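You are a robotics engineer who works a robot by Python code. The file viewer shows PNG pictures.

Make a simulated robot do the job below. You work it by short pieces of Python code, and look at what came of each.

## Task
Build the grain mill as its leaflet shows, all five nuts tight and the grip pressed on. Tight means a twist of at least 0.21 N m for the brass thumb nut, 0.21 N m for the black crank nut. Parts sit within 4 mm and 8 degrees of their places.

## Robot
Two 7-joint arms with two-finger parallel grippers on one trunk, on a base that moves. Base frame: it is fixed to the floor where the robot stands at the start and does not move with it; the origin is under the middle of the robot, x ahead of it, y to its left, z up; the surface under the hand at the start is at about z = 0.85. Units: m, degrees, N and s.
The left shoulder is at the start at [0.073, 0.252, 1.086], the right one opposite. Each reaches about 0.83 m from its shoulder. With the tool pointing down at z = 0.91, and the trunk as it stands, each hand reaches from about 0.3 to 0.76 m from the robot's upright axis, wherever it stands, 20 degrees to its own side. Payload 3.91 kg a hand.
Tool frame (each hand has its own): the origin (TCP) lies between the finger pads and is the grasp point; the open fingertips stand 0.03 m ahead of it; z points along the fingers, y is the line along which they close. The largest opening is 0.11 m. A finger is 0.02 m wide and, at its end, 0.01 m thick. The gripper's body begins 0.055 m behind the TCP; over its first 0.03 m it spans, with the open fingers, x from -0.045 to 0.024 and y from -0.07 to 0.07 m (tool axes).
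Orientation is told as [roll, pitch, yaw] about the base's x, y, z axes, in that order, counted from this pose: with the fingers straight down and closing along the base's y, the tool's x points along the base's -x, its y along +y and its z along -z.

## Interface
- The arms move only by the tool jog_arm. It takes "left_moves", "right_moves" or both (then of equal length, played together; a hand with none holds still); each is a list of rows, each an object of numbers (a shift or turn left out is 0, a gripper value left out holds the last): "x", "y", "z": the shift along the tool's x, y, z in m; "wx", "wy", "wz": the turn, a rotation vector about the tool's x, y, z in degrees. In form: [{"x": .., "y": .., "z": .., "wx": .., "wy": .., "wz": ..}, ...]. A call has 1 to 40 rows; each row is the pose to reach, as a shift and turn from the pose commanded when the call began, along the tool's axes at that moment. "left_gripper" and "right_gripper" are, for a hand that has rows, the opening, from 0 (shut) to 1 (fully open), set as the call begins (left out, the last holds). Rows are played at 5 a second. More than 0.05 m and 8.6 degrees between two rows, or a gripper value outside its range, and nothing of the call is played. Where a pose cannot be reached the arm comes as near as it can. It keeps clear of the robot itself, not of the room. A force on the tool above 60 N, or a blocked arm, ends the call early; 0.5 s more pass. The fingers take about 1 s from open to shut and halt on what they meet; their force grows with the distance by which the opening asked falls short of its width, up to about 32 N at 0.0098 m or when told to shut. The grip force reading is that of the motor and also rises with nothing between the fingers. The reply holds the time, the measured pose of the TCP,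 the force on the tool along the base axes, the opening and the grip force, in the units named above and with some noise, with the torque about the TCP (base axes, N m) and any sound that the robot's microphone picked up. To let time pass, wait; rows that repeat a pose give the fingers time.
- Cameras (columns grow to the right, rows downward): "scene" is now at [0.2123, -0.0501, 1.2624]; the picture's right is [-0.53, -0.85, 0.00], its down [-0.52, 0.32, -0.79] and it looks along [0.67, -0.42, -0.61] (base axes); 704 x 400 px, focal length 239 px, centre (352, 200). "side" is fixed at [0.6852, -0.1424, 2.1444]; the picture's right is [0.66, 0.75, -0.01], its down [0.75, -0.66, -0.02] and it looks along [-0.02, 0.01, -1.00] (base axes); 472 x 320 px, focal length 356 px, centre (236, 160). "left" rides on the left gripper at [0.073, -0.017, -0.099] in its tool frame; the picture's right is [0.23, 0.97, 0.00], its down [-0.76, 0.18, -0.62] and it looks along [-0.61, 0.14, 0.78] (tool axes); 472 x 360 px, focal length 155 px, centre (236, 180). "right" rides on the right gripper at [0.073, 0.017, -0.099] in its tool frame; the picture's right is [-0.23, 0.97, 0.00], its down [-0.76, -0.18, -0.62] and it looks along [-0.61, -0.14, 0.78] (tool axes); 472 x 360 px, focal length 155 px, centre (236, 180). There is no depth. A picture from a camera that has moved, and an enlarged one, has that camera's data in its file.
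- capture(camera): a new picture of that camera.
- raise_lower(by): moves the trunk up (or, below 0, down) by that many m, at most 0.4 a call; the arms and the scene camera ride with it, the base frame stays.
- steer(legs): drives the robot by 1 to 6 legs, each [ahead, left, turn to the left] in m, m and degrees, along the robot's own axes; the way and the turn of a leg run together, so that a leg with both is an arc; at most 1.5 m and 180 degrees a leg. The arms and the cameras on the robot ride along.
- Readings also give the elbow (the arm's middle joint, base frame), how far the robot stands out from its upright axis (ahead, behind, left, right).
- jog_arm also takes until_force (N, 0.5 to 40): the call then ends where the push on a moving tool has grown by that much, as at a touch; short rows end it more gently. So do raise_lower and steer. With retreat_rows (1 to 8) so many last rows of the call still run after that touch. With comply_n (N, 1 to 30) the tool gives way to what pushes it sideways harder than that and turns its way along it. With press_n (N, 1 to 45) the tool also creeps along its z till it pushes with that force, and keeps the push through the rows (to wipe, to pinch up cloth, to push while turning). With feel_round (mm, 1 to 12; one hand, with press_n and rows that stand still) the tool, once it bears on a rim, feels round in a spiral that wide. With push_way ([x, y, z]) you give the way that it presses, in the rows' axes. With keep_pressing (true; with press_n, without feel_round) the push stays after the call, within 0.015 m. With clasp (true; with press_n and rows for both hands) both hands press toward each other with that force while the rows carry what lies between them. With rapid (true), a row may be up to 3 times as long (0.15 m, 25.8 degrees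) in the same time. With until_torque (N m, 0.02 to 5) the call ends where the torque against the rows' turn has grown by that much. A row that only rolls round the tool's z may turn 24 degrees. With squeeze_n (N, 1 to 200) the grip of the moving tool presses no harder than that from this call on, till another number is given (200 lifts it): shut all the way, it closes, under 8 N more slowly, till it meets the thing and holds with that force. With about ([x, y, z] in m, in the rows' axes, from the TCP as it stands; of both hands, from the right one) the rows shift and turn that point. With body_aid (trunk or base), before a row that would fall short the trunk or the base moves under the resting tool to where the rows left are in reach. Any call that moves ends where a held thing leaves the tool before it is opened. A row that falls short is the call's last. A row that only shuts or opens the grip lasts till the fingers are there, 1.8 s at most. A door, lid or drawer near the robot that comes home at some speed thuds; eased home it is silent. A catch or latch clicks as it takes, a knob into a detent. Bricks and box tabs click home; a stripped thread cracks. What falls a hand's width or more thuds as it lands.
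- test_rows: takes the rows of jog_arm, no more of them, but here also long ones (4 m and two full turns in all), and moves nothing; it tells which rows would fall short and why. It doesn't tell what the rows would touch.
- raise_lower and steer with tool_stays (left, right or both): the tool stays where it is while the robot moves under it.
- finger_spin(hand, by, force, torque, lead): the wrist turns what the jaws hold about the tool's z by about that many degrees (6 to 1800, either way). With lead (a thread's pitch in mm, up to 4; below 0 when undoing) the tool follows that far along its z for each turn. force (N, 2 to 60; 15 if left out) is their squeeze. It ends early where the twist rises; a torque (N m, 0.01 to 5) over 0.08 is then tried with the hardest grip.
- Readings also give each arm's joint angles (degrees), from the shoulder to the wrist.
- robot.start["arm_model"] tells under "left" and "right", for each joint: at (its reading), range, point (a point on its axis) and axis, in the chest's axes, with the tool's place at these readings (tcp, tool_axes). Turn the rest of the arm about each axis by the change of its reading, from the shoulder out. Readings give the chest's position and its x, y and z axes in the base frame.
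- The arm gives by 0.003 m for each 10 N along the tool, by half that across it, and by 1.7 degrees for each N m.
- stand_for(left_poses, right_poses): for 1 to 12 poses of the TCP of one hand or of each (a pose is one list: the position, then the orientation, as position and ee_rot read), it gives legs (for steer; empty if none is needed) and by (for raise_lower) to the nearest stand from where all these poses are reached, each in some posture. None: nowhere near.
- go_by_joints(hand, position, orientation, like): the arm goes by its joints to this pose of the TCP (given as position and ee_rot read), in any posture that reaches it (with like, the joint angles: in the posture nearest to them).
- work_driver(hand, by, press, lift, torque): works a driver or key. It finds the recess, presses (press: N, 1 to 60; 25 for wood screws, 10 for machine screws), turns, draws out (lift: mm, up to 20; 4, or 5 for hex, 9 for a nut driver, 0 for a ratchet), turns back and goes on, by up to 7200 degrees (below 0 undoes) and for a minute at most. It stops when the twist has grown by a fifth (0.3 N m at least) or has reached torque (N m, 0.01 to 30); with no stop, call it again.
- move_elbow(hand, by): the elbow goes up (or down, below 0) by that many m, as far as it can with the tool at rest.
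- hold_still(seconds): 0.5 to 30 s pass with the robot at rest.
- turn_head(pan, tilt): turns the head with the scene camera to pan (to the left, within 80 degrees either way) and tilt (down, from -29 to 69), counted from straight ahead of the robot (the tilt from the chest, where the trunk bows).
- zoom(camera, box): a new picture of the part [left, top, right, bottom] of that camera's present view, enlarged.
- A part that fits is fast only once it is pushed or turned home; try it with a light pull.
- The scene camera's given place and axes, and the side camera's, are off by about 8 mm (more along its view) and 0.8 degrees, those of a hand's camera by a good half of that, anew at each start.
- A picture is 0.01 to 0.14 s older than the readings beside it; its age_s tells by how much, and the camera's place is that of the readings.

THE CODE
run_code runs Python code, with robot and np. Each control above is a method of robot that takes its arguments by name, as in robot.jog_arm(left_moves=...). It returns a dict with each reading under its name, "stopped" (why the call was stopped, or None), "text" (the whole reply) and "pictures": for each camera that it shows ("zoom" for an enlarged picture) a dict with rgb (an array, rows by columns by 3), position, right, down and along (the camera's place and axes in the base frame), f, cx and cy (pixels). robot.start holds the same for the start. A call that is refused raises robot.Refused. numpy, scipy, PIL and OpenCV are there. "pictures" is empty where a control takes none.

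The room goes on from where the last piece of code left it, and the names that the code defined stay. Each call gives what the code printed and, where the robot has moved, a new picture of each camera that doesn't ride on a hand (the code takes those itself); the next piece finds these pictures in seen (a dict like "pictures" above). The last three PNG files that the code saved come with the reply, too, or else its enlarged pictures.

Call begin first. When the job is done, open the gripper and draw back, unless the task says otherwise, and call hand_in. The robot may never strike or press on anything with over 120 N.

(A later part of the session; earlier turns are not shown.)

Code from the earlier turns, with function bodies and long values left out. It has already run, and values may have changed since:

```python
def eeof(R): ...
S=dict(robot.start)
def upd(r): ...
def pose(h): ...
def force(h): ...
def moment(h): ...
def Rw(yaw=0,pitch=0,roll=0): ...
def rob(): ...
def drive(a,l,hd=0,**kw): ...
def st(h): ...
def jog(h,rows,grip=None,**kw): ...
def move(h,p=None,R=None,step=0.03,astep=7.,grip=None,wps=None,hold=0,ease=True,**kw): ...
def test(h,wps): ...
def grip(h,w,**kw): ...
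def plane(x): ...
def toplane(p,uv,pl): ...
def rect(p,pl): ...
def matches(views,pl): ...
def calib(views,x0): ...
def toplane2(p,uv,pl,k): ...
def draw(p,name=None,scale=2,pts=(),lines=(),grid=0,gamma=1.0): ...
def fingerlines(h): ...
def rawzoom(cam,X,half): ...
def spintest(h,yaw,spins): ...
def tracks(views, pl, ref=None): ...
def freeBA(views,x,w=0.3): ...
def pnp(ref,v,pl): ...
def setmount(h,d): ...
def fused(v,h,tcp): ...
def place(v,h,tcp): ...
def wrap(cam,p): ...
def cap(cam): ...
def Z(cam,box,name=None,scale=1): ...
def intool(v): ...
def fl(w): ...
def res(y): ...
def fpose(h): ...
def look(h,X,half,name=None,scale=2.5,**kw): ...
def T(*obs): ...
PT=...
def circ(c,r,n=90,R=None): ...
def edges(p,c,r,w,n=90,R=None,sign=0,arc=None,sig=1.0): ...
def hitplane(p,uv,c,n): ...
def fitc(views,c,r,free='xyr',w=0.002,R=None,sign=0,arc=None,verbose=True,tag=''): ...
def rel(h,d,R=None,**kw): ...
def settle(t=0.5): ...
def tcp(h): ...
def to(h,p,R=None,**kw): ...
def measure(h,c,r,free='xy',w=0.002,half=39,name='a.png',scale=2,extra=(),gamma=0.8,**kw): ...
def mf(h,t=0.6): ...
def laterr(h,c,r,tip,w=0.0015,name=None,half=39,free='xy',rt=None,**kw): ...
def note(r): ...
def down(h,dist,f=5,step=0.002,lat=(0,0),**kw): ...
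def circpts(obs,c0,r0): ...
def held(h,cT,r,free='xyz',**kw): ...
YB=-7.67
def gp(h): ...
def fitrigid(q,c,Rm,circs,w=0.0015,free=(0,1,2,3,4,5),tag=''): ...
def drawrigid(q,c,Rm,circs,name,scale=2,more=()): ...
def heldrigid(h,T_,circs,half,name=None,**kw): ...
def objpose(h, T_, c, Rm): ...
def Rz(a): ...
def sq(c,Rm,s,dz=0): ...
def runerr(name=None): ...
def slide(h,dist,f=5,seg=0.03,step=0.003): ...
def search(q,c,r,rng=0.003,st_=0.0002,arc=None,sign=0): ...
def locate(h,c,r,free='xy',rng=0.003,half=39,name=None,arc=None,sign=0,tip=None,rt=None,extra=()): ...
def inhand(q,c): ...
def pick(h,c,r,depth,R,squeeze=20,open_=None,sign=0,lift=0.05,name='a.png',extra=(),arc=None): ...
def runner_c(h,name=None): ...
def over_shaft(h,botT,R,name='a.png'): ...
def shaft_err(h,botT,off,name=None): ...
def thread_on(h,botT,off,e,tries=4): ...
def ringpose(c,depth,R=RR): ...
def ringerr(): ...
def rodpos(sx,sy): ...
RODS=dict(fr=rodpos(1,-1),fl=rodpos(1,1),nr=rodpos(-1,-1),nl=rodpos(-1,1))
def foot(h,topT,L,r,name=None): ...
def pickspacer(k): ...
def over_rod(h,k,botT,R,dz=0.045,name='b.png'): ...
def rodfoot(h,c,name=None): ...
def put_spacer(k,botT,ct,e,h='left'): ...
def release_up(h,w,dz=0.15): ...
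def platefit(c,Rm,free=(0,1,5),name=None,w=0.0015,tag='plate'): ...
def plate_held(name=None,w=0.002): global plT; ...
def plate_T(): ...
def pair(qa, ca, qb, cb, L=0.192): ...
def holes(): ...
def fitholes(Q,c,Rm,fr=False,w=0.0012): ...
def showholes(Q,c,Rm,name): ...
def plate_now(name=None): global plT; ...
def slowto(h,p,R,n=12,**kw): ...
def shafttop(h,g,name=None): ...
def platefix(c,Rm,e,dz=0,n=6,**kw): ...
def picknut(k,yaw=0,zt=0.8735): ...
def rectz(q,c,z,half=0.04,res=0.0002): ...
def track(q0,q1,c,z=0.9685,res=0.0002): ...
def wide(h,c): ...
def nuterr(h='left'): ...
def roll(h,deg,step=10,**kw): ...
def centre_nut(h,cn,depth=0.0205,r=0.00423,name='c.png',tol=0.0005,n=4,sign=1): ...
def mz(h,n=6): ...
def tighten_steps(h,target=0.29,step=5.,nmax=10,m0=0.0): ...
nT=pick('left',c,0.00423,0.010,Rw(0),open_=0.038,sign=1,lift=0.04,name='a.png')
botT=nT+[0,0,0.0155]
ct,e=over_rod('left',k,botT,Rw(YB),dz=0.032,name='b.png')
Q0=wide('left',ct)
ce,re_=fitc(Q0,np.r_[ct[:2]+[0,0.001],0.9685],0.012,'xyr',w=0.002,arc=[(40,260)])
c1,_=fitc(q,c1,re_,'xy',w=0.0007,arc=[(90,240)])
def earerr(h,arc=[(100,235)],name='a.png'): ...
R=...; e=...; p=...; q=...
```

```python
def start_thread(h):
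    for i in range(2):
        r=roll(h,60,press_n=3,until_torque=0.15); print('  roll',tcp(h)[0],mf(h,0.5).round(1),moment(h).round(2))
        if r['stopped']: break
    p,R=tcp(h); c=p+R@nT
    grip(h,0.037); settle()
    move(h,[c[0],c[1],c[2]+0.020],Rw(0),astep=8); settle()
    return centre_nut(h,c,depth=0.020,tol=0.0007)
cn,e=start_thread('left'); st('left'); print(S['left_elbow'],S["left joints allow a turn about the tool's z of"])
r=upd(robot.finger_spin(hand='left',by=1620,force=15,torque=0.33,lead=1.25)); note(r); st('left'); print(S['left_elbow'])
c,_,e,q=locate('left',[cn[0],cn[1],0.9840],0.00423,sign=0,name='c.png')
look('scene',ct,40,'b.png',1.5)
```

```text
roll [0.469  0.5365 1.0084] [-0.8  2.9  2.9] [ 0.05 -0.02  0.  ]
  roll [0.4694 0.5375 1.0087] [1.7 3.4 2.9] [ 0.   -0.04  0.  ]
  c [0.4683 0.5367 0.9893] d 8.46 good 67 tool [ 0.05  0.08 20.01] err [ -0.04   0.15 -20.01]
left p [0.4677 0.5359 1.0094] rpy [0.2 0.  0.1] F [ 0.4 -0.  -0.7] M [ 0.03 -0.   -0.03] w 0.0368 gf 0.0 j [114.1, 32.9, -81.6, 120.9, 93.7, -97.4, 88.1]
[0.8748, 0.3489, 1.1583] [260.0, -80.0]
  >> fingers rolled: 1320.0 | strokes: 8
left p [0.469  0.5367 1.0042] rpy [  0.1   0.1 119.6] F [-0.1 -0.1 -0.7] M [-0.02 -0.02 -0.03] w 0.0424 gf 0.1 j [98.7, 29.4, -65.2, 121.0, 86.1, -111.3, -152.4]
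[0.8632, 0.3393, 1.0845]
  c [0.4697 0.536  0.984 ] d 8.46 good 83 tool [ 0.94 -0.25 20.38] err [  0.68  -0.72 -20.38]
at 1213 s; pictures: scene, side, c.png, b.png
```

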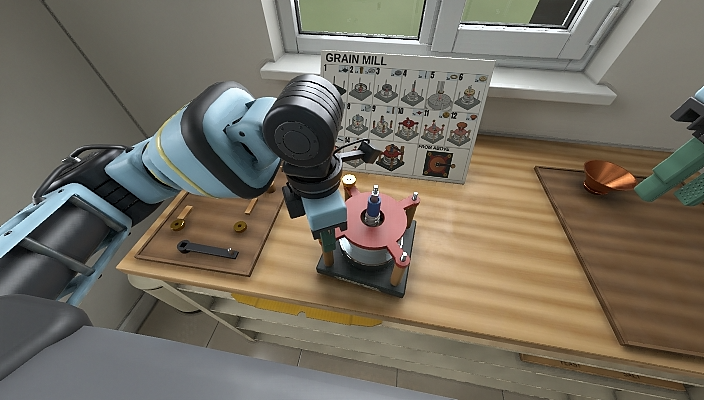

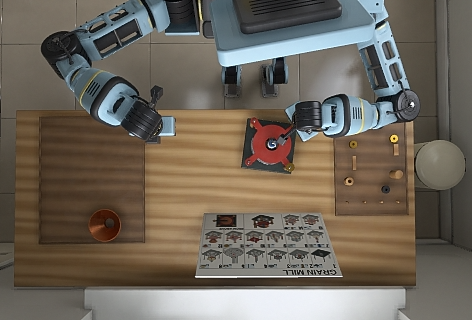

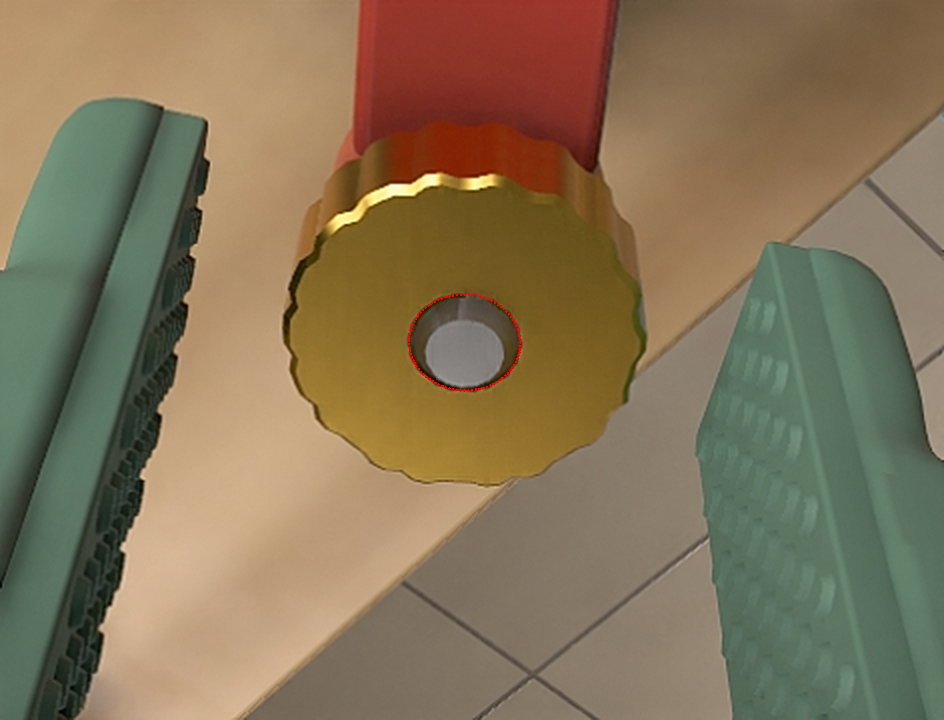

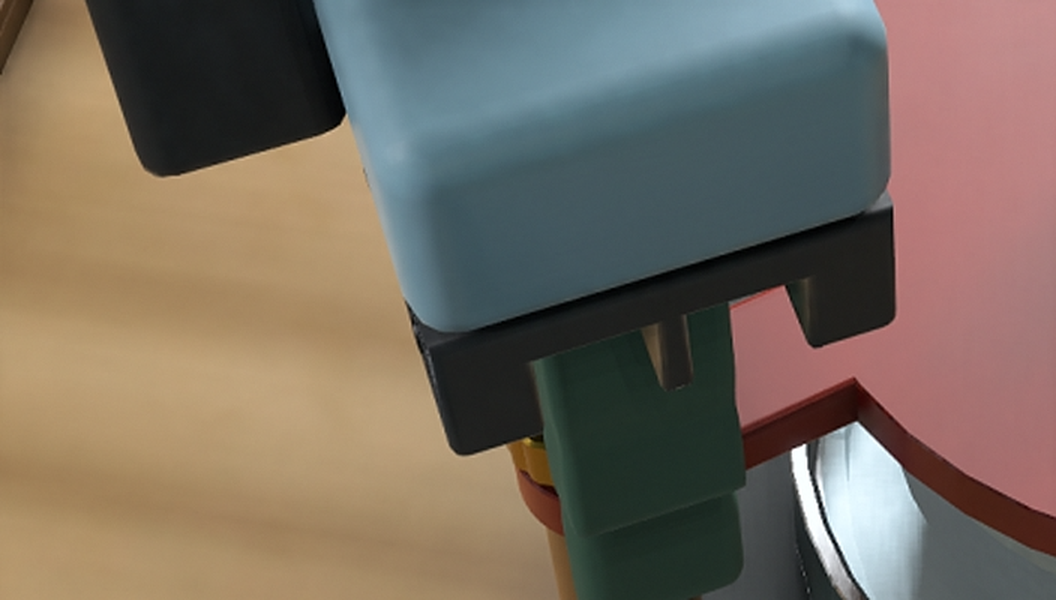

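```python
def unwind(h,yaw_to=0):
    y=eeof(pose(h)[1])[2]; d=(yaw_to-y)%360
    if d>300: d-=360
    if abs(d)>2: roll(h,-d,step=15)
    settle()
def tighten2(h,peak=0.40,step=5.,nmax=16):
    out=[]
    for i in range(nmax):
        r=jog(h,[dict(wz=step*(j+1)/3) for j in range(3)]); ma=moment(h)[2]; m=mz(h,2); out.append((ma,m[2]))
        print(i,'yaw',eeof(pose(h)[1])[2].round(1),'Mz now',round(ma,2),'rest',m.round(3),'F',force(h).round(1),'w',S[h+'_gripper_width'])
        if r['stopped'] or (ma>peak and m[2]>0.205) or sum(a>peak for a,b in out)>=3: break
    return out
unwind('left'); st('left')
cn,e=centre_nut('left',[cn[0],cn[1],0.984],depth=0.019,tol=0.0007,sign=0)
grip('left',0,squeeze_n=200); settle(); st('left')
out=tighten2('left')
c,_,e,q=locate('left',cn,0.00423,sign=0,name='c.png')
```

```text
left p [0.4703 0.5376 1.0058] rpy [-0.3  0.   0.4] F [-0.1  0.7 -0.4] M [ 0.02  0.01 -0.02] w 0.0424 gf 0.2 j [112.3, 33.3, -80.0, 121.3, 92.6, -98.1, 88.3]
  c [0.4697 0.5367 0.984 ] d 8.46 good 87 tool [-0.27 -0.82 21.26] err [  0.3   -0.93 -21.26]
  c [0.4683 0.537  0.984 ] d 8.46 good 90 tool [ 1.29 -0.11 18.59] err [ -1.27  -0.21 -18.59]
  c [0.4693 0.5365 0.984 ] d 8.46 good 90 tool [-0.47  0.2  18.86] err [  0.47   0.09 -18.86]
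left p [0.4683 0.5373 1.0028] rpy [-0.3  0.   0.4] F [-0.2  0.8  0.4] M [ 0.06  0.   -0.01] w 0.027 gf 32.2 j [112.1, 33.1, -80.2, 121.3, 92.3, -98.0, 88.5]
0 yaw -4.4 Mz now 0.1 rest [0.011 0.01  0.055] F [-0.4  3.1  0.5] w 0.027
1 yaw -9.6 Mz now 0.13 rest [ 0.007 -0.     0.07 ] F [ 0.3 -0.1 -0.1] w 0.027
2 yaw -14.5 Mz now 0.15 rest [-0.053  0.053  0.105] F [-0.5  3.7  0.5] w 0.027
3 yaw -19.5 Mz now 0.14 rest [-0.038  0.059  0.09 ] F [-2.4  3.1  0. ] w 0.027
4 yaw -24.4 Mz now 0.07 rest [-0.029 -0.005  0.075] F [-1.5 -0.9 -4.9] w 0.027
5 yaw -29.5 Mz now 0.2 rest [0.16  0.007 0.12 ] F [-1.5  1.3 -3.1] w 0.027
6 yaw -34.8 Mz now 0.17 rest [0.006 0.039 0.075] F [-0.9  3.  -2.8] w 0.027
7 yaw -39.6 Mz now 0.2 rest [-0.005  0.036  0.11 ] F [-1.5  3.6 -1.2] w 0.027
8 yaw -44.4 Mz now 0.17 rest [0.034 0.03  0.12 ] F [ 0.5  2.7 -0.8] w 0.027
9 yaw -49.2 Mz now 0.16 rest [ 0.116 -0.065  0.09 ] F [ 0.3  4.5 -2.6] w 0.027
10 yaw -54.4 Mz now 0.11 rest [0.015 0.006 0.075] F [-0.2 -0.5  0.6] w 0.0265
11 yaw -59.6 Mz now 0.03 rest [ 0.007 -0.054  0.04 ] F [2.8 1.2 0.9] w 0.0265
12 yaw -64.8 Mz now -0.1 rest [ 0.093 -0.038 -0.09 ] F [ 0.1  2.1 -0.7] w 0.0256
13 yaw -69.2 Mz now 0.19 rest [0.018 0.009 0.085] F [1.3 3.  0.2] w 0.0252
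14 yaw -74.1 Mz now 0.21 rest [0.029 0.012 0.125] F [ 1.8  2.8 -0.7] w 0.0252
15 yaw -79.6 Mz now 0.22 rest [-0.003  0.011  0.115] F [ 0.3  0.6 -0.4] w 0.0252
  c [0.4688 0.5373 0.984 ] d 8.46 good 70 tool [ 0.08 -0.13 19.38] err [ -0.09   0.06 -19.38]
at 1251 s; pictures: scene, side, c.png
```

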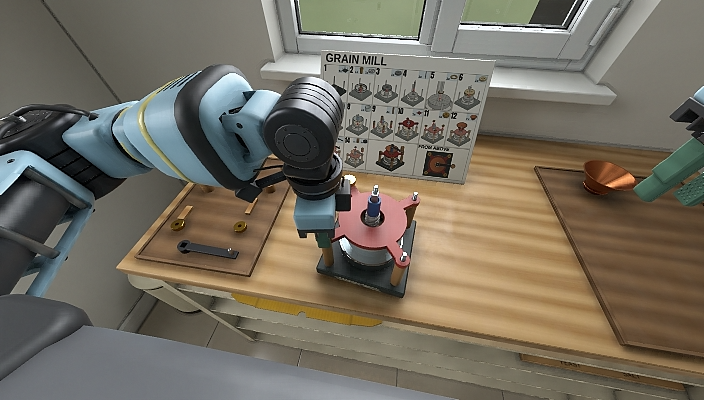

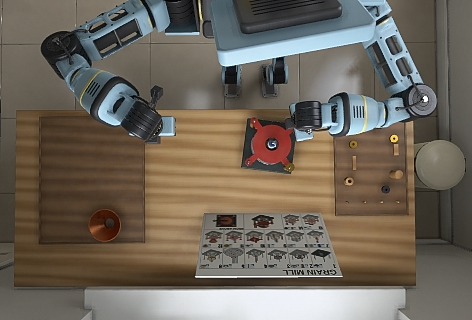

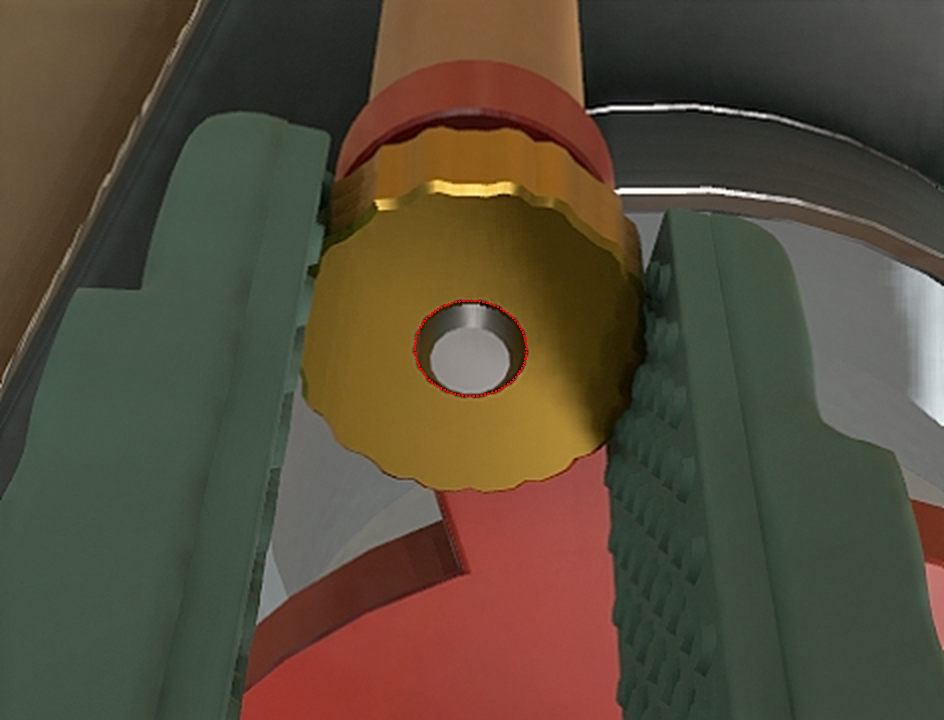

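```python
out=tighten2('left',nmax=14)
c,_,e,q=locate('left',cn,0.00423,sign=0,name='c.png')
```

```text
0 yaw -84.3 Mz now 0.25 rest [0.103 0.011 0.16 ] F [2.2 2.3 0.9] w 0.0252
1 yaw -89.4 Mz now 0.28 rest [0.015 0.013 0.13 ] F [ 1.2  2.3 -0.5] w 0.0252
2 yaw -94.4 Mz now 0.3 rest [ 0.003 -0.004  0.15 ] F [1.1 2.5 0.6] w 0.0252
3 yaw -99.5 Mz now 0.32 rest [-0.012 -0.024  0.13 ] F [ 2.1  2.8 -0.4] w 0.0252
4 yaw -104.5 Mz now 0.29 rest [-0.003  0.011  0.155] F [ 2.6 -0.7  0.1] w 0.0252
5 yaw -109.5 Mz now 0.37 rest [-0.035  0.002  0.185] F [ 1.9  1.  -1.7] w 0.0252
6 yaw -114.4 Mz now 0.37 rest [-0.026 -0.023  0.15 ] F [ 2.7  3.1 -2.5] w 0.0252
7 yaw -119.2 Mz now 0.4 rest [0.025 0.009 0.185] F [ 3.1  0.4 -1.4] w 0.0252
8 yaw -124.2 Mz now 0.38 rest [ 0.016 -0.026  0.165] F [ 3.6  0.2 -3.7] w 0.0252
9 yaw -129.4 Mz now 0.44 rest [ 0.008 -0.04   0.175] F [ 3.3  0.9 -2. ] w 0.0252
10 yaw -134.3 Mz now 0.4 rest [-0.008 -0.021  0.2  ] F [ 0.3  2.4 -1.8] w 0.0252
11 yaw -139.3 Mz now 0.46 rest [-0.004 -0.003  0.215] F [-0.5  0.9 -3.1] w 0.0253
  c [0.4696 0.5373 0.984 ] d 8.46 good 74 tool [ 0.   -0.15 19.98] err [ -0.08   0.05 -19.98]
at 1273 s; pictures: scene, side, c.png
```

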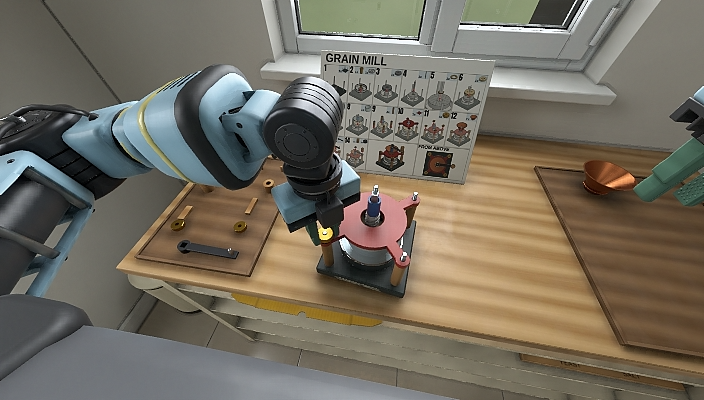

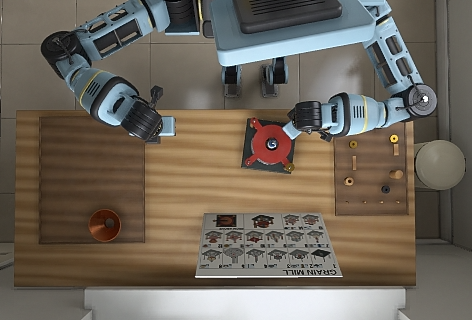

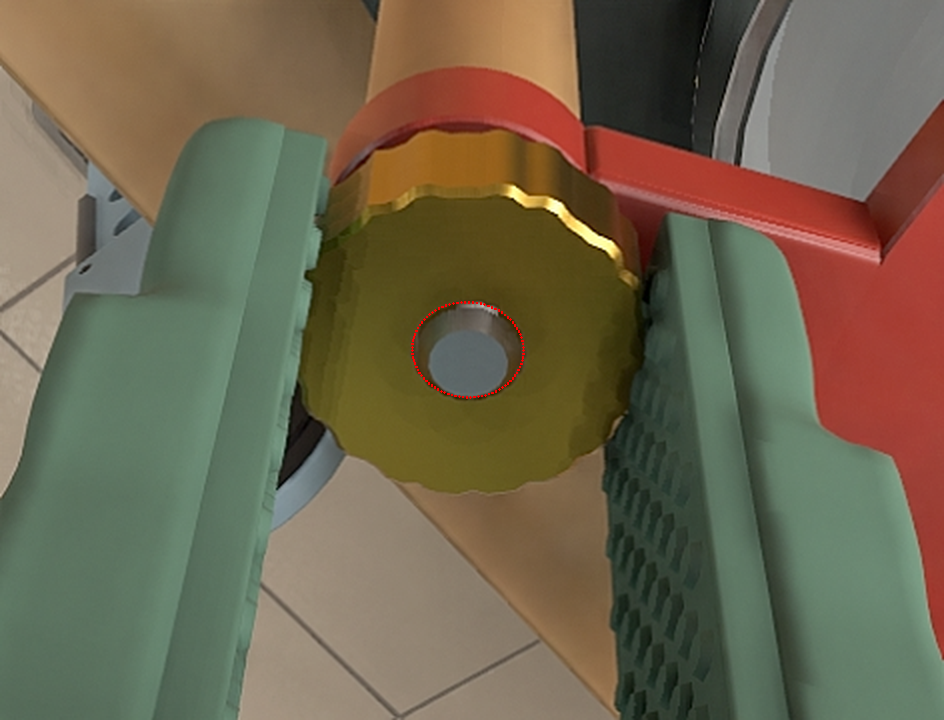

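```python
def leave_nut(h='left'):
    grip(h,0.040); settle()
    rel(h,[0,0,0.05],step=0.015); rel(h,[0,0,0.06])
    unwind(h)
leave_nut()
move('left',[0.52,0.66,1.11],Rw(0))
drive(0.074,0.375); print(rob())
for nm in ['nutA','nutB']: print(nm,test('left',[(np.r_[PT[nm][:2],1.06],Rw(0)),(np.r_[PT[nm][:2],0.893],Rw(0))]))
c=picknut('nutA'); st('left')
c,_,e,q=locate('left',c,0.00423,sign=1,rng=0.006,name='a.png')
look('scene',[0.52,0.8,0.87],100,'b.png',1.5)
```

```text
drive None [ 0.0775  0.3764 -0.1   ]
[ 0.0775  0.3764 -0.1   ]
nutA every row is in reach
nutB every row is in reach
left p [0.5237 0.7604 0.9348] rpy [-0.   0.1  0.1] F [-0.3  0.9  0.2] M [ 0.01 -0.02  0.  ] w 0.0403 gf 0.1 j [118.1, 71.2, -99.6, 110.8, 88.7, -83.7, 39.9]
  c [0.5231 0.7595 0.8735] d 8.46 good 90 tool [ 0.31 -1.21 61.8 ] err [ -0.34  -1.12 -61.8 ]
at 1288 s; pictures: scene, side, a.png, b.png
```

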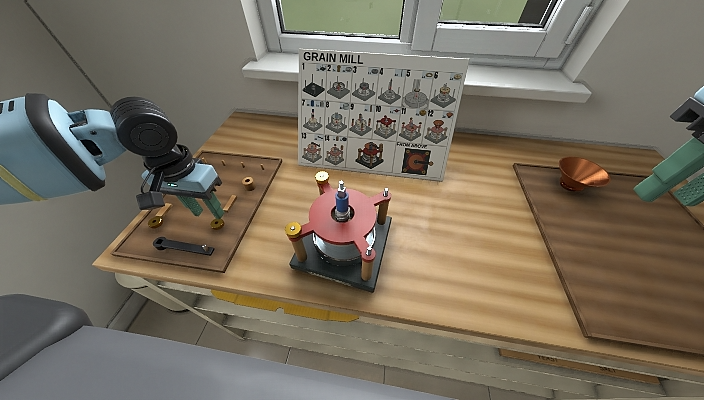

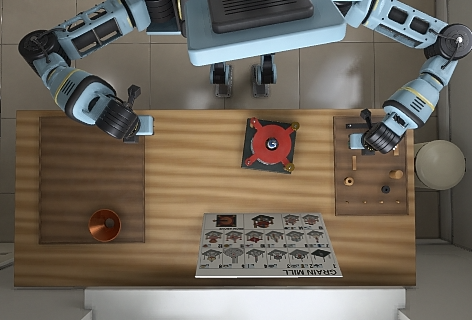

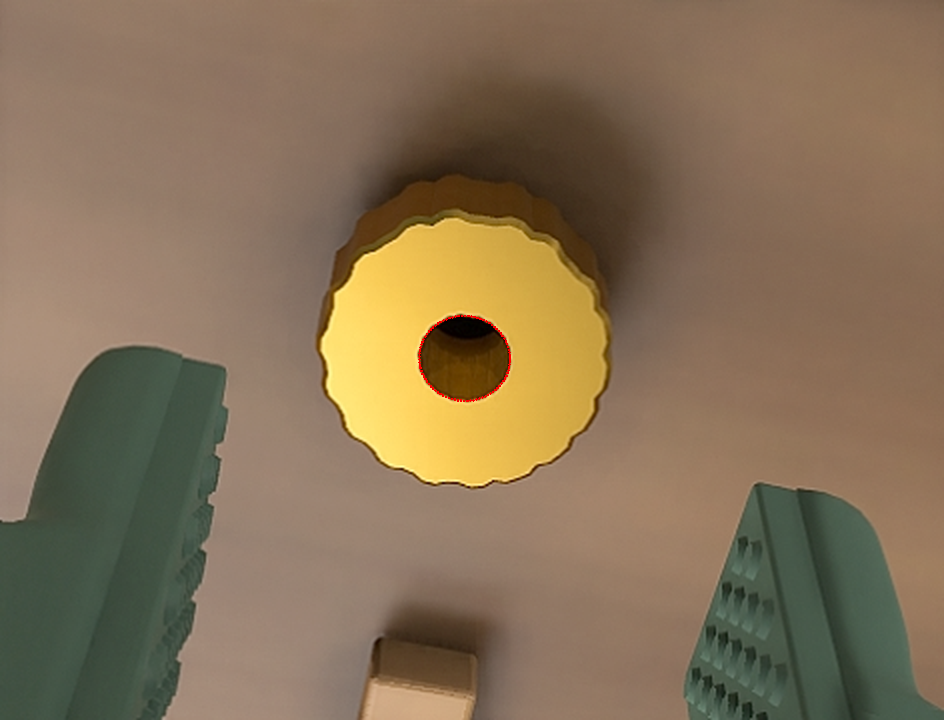

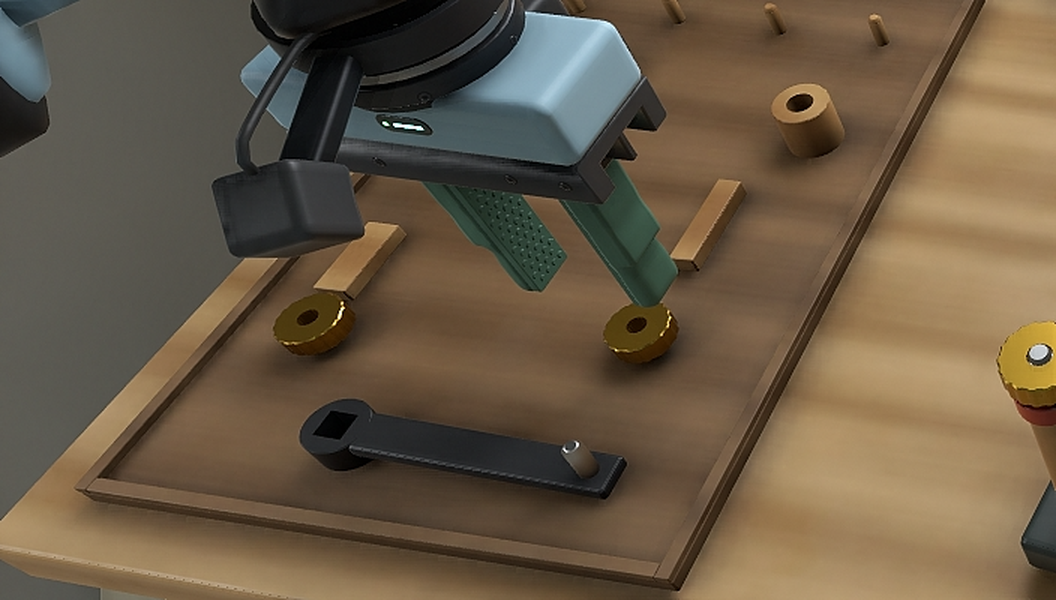

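```python
nT=pick('left',c,0.00423,0.010,Rw(0),open_=0.038,sign=1,lift=0.04,name=None)
botT=nT+[0,0,0.0155]
p,_=pose('left'); move('left',[p[0],p[1],1.125],Rw(0))
k='nr'
print(test('left',[(RODS[k]+[0,0,0.14],Rw(YB)),(RODS[k]+[0,0,0.02],Rw(YB)),(RODS[k]+[0,0,0.02],Rw(-90)),(RODS[k]+[0,0,0.02],Rw(-179))]))
move('left',RODS[k]+[0,0,0.14],Rw(YB))
ct,e=over_rod('left',k,botT,Rw(YB),dz=0.032,name='b.png')
Q0=wide('left',ct)
ce,re_=fitc(Q0,np.r_[ct[:2]+[0,0.001],0.9685],0.0118,'xy',w=0.002,arc=[(100,330)])
draw(Q0,'a.png',2,lines=[circ(ce,re_)])
```

```text
c [0.5231 0.7595 0.8735] d 8.46 good 89 tool [ 0.32 -1.21 61.8 ] err [ -0.34  -1.12 -61.8 ]
  c [0.5228 0.7602 0.8735] d 8.46 good 90 tool [ 1.65  0.19 35.46] err [ -1.65   0.24 -35.46]
   down: stopped False tcp [0.5232 0.7602 0.8943] F [ 0.4 -0.1  0.3] M [-0.01 -0.01 -0.01]
  c [0.5227 0.7601 0.8735] d 8.46 good 90 tool [ 0.51 -0.06 20.77] err [ -0.5   -0.06 -20.77]
left p [0.523  0.7604 0.8937] rpy [ 0.   0.1 -0.4] F [-0.6  0.7  0.2] M [ 0.02 -0.01  0.01] w 0.0266 gf 18.9 j [119.7, 70.0, -108.1, 110.0, 86.7, -76.7, 40.1]
  c [0.5224 0.7605 0.8735] d 8.46 good 90 tool [ 0.56 -0.18 20.83] err [ -0.58  -0.16 -20.83]
  c [0.5214 0.7602 0.9147] d 8.46 good 82 tool [ 0.53 -0.18 20.83] err [ -0.53  -0.15 -20.83]
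left p [0.5216 0.76   0.935 ] rpy [ 0.   0.1 -0.4] F [-0.6  0.  -1.2] M [-0.02 -0.01 -0.02] w 0.0266 gf 18.1 j [123.0, 71.2, -104.8, 111.4, 89.7, -82.4, 39.8]
every row is in reach
left p [0.451  0.4017 1.0527] rpy [ 0.   0.  -7.5] F [ 0.3 -0.2 -0.5] M [-0.   -0.01 -0.01] w 0.0266 gf 18.6 j [134.8, 19.4, -95.6, 114.0, 107.9, -83.6, 85.3]
  c [0.4505 0.4022 0.9845] d 6.00 good 90 tool [ 0.79  0.25 68.7 ] err [ -0.16   0.47 -32.37]
 c [0.4499 0.4031 0.9685] d 23.60 n 58 in 0.90 med 0.08
at 1304 s; pictures: scene, side, b.png, a.png
```

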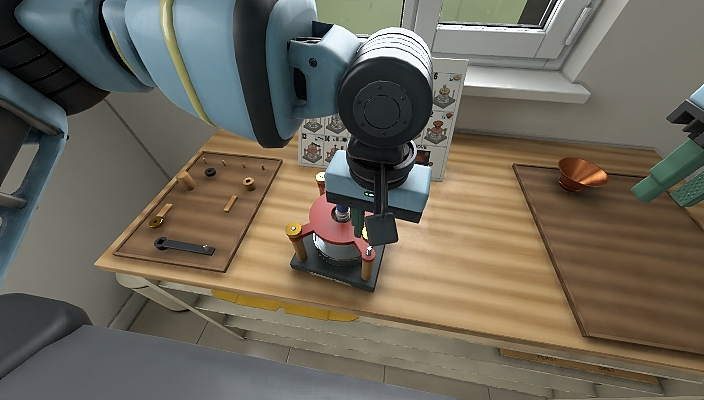

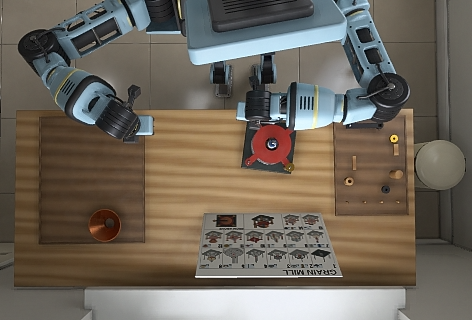

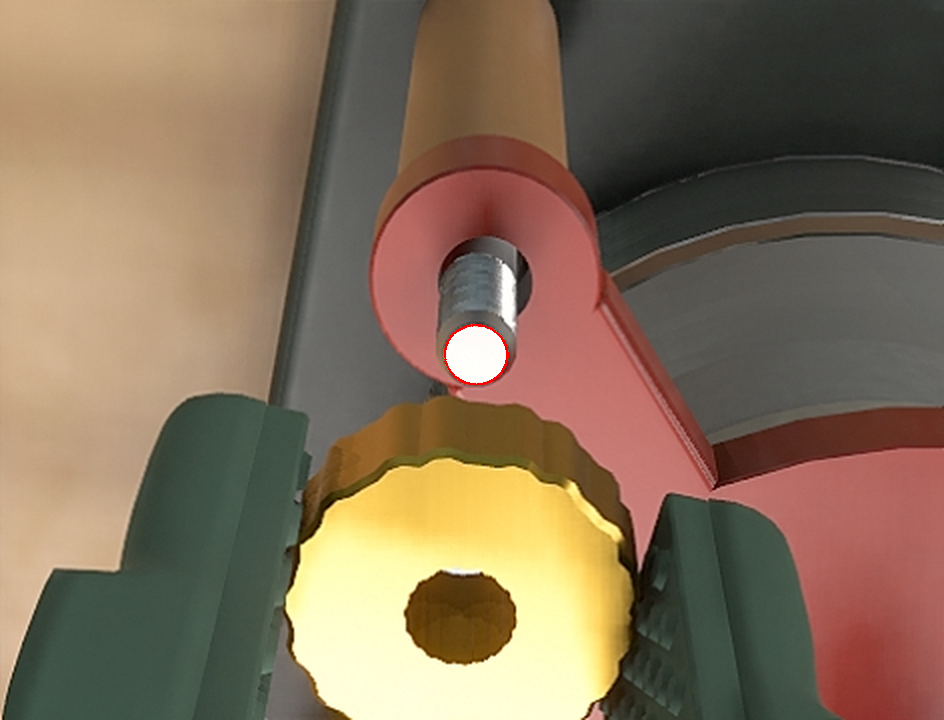

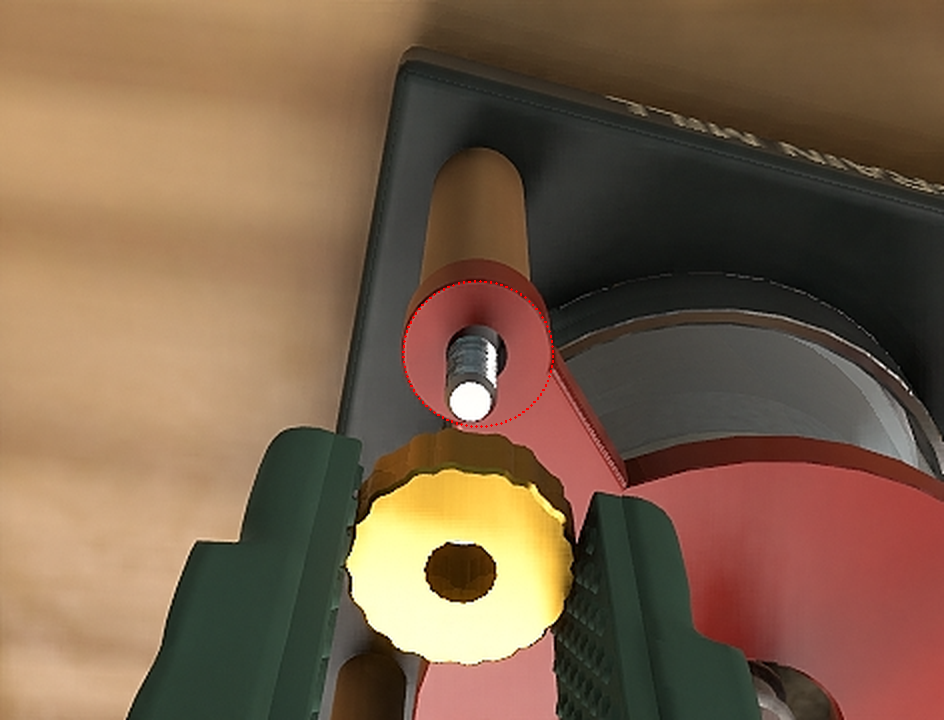

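```python
def put_nut(h,e,arc):
    rel(h,[e[0],e[1],e[2]+0.004],Rw(YB),step=0.008); settle()
    e=earerr(h,arc)
    for i in range(4):
        if np.hypot(*e[:2])<0.0008 or np.hypot(*e[:2])>0.004: break
        rel(h,[e[0]*0.85,e[1]*0.85,0]); settle(); e=earerr(h,arc)
    if np.hypot(*e[:2])<0.0011:
        r,p,F=down(h,-e[2]+0.0125,2.5,step=0.001,lat=e[:2]*0.8)
        print('nut top z',p[2]-nT[2])
        p,R=tcp(h); c,_,e,q=locate(h,p+R@nT,0.00423,sign=1,name='c.png')
put_nut('left',e,[(110,250)])
look('scene',ct,40,'b.png',1.5)
```

```text
shift [0.2 0.2 0. ] err [ 0.67  0.47 -4.46]
   shift [0.2 0.2 0. ] err [ 0.6   0.47 -4.52]
  >> stopped in row 11 (left hand): force
   down: stopped True tcp [0.4518 0.4016 1.0173] F [-1.9 -0.  -0.3] M [-0.    0.09 -0.01]
nut top z 0.9964713655725879
  c [0.4513 0.4015 0.9965] d 8.46 good 90 tool [ 0.5  -0.19 20.83] err [ -0.52  -0.12 -20.83]
at 1310 s; pictures: scene, side, a.png, c.png, b.png
```

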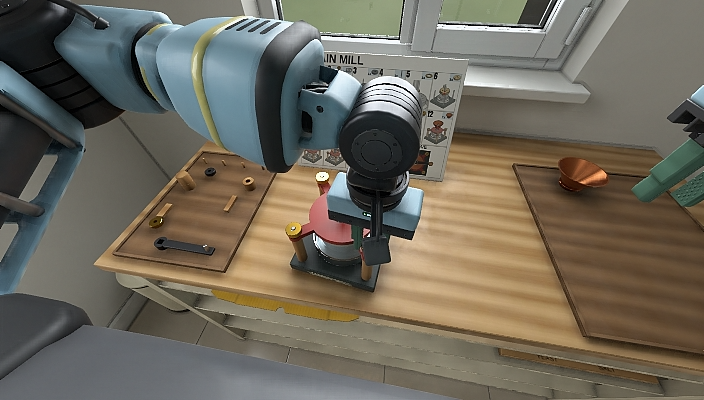

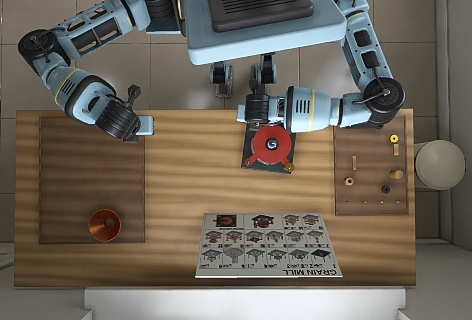

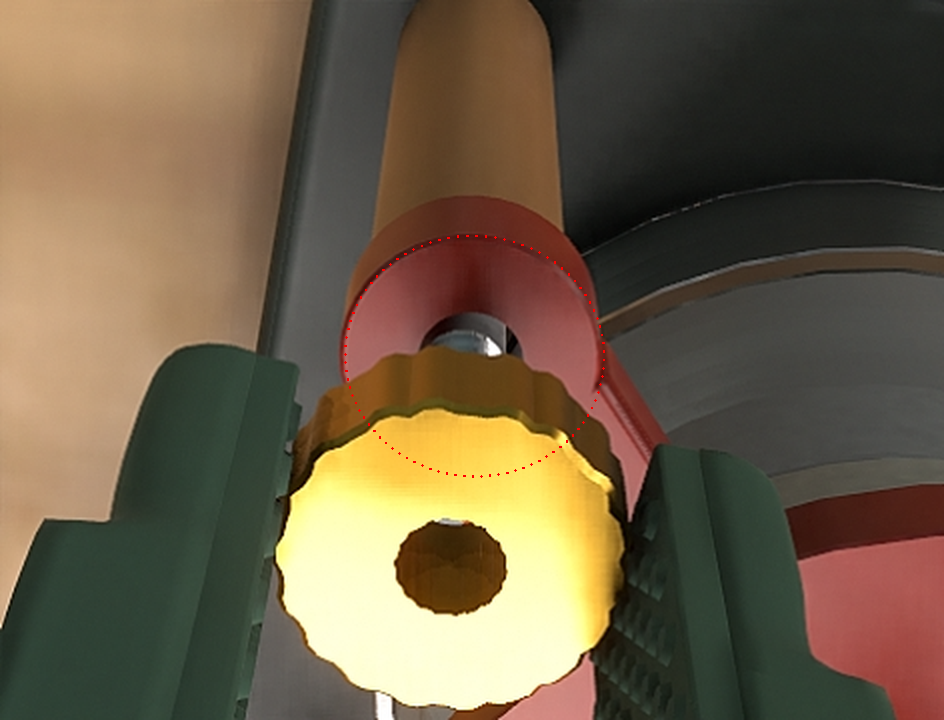

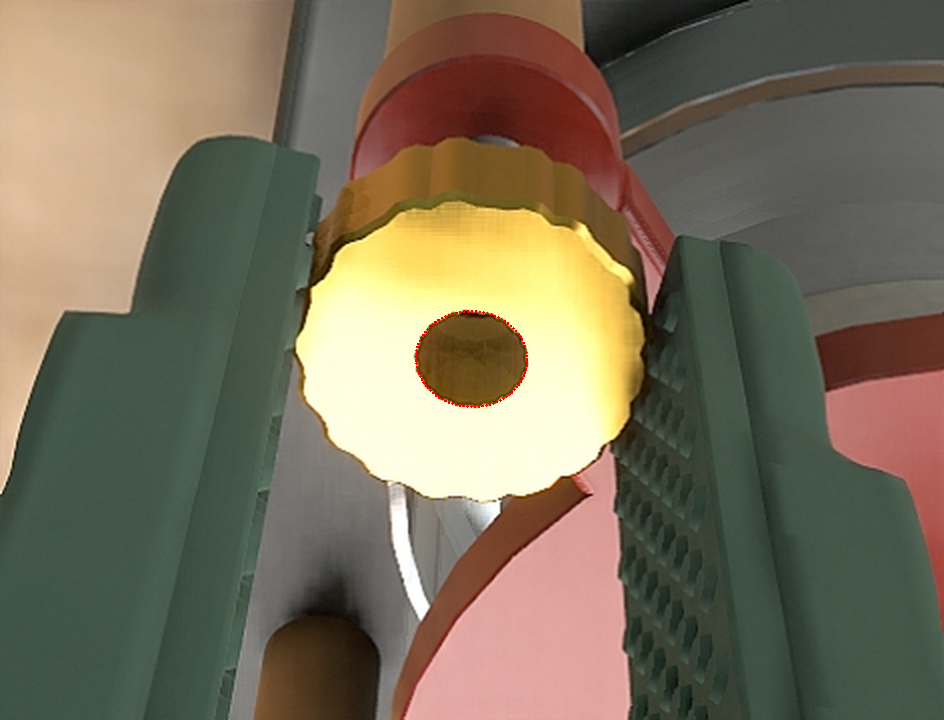

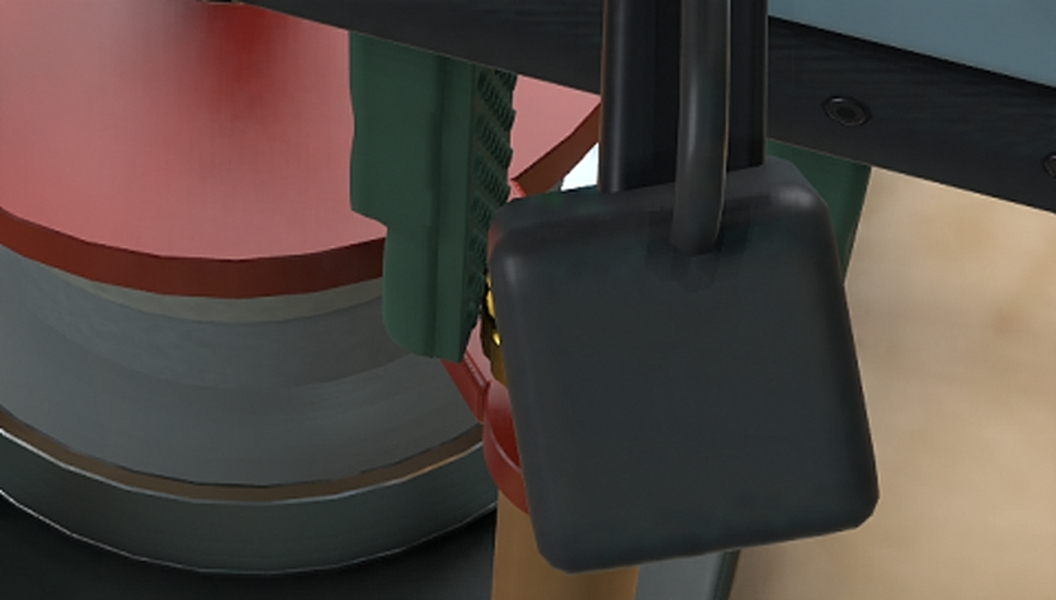

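```python
r,p,F=down('left',0.009,3.5,step=0.001,lat=(-0.0008,0))
print('nut top z',p[2]-nT[2])
r=jog('left',[dict(x=0)]*8,press_n=3,comply_n=1.5)
p,R=tcp('left'); print('nut top z',p[2]-nT[2],mf('left',0.5))
c,_,e,q=locate('left',p+R@nT,0.00423,sign=1,name='c.png')
```

```text
>> stopped in row 7 (left hand): force
   down: stopped True tcp [0.4512 0.4031 1.0118] F [-0.7 -3.3 -0.5] M [-0.08  0.01  0.02]
nut top z 0.990944662493517
nut top z 0.9897413352250617 [-0.0956 -0.362   2.6   ]
  c [0.45   0.4021 0.9897] d 8.46 good 71 tool [ 1.11 -0.23 20.82] err [ -1.06  -0.11 -20.83]
at 1315 s; pictures: scene, side, c.png
```

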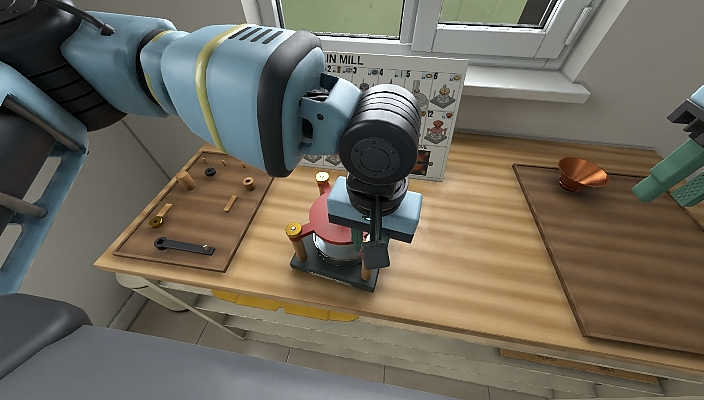

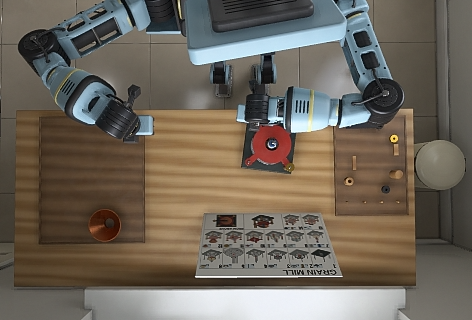

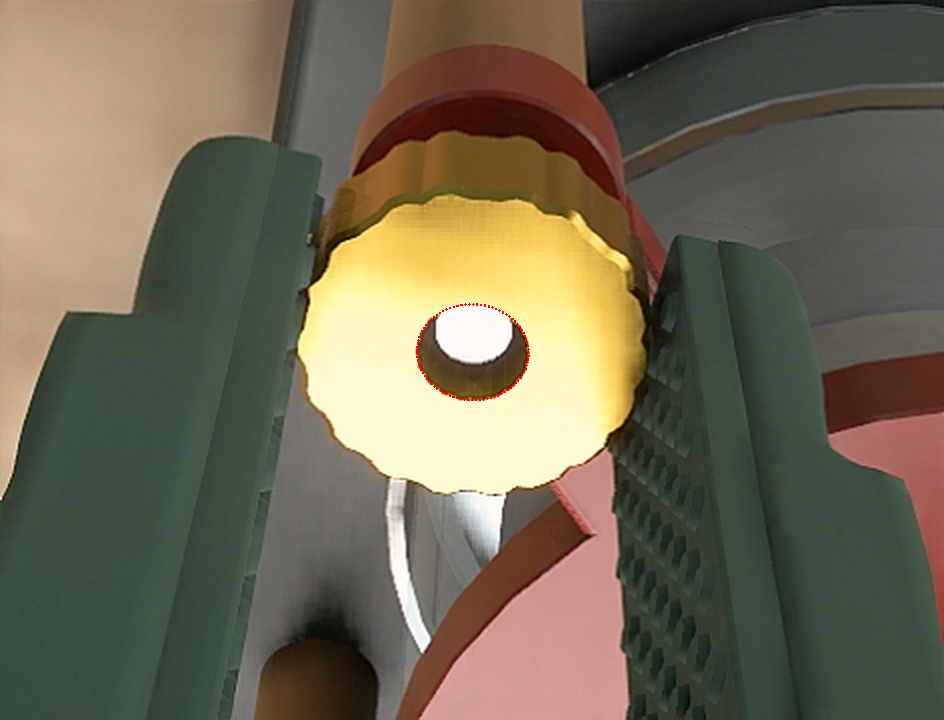

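```python
cn,e=start_thread('left'); st('left'); print(S['left_elbow'],S["left joints allow a turn about the tool's z of"])
r=upd(robot.finger_spin(hand='left',by=1320,force=15,torque=0.3,lead=1.25)); note(r); st('left'); print(S['left_elbow'])
c,_,e,q=locate('left',[cn[0],cn[1],0.9840],0.00423,sign=0,name='c.png')
```

```text
roll [0.4513 0.4018 1.0101] [-0.1 -0.4 -0. ] [ 0.02 -0.04 -0.01]
  roll [0.4512 0.4018 1.0097] [0.  0.2 2.9] [0.02 0.02 0.04]
  c [0.4509 0.4019 0.9889] d 8.46 good 72 tool [ 0.03 -1.28 20.8 ] err [ -0.02  -1.18 -20.81]
  c [0.4501 0.4015 0.9889] d 8.46 good 72 tool [ 0.66 -0.36 19.08] err [ -0.67  -0.28 -19.08]
  c [0.4505 0.4012 0.9889] d 8.46 good 72 tool [ 0.07 -0.34 21.46] err [ -0.06  -0.26 -21.46]
  c [0.4501 0.4016 0.9889] d 8.46 good 72 tool [ 0.2  -0.37 20.17] err [ -0.21  -0.28 -20.17]
left p [0.4501 0.4013 1.0082] rpy [0.3 0.  0. ] F [-0.6  0.1  0.2] M [ 0.06  0.02 -0.04] w 0.0372 gf 0.2 j [129.7, 19.2, -96.8, 115.8, 101.8, -82.6, 95.2]
[0.8048, 0.2398, 1.2324] [270.0, -100.0]
  >> fingers rolled: 1150.0 | strokes: 7
left p [0.4511 0.4031 1.005 ] rpy [ -0.    0.2 110. ] F [-0.8  0.3 -0.3] M [ 0.02 -0.01 -0.02] w 0.0402 gf 0.1 j [103.0, 16.7, -70.6, 116.1, 86.1, -108.9, -153.0]
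[0.8025, 0.2263, 1.0947]
  c [0.4516 0.403  0.984 ] d 8.46 good 80 tool [ 0.41 -0.09 21.41] err [  0.26  -0.44 -21.4 ]
at 1387 s; pictures: scene, side, c.png
```

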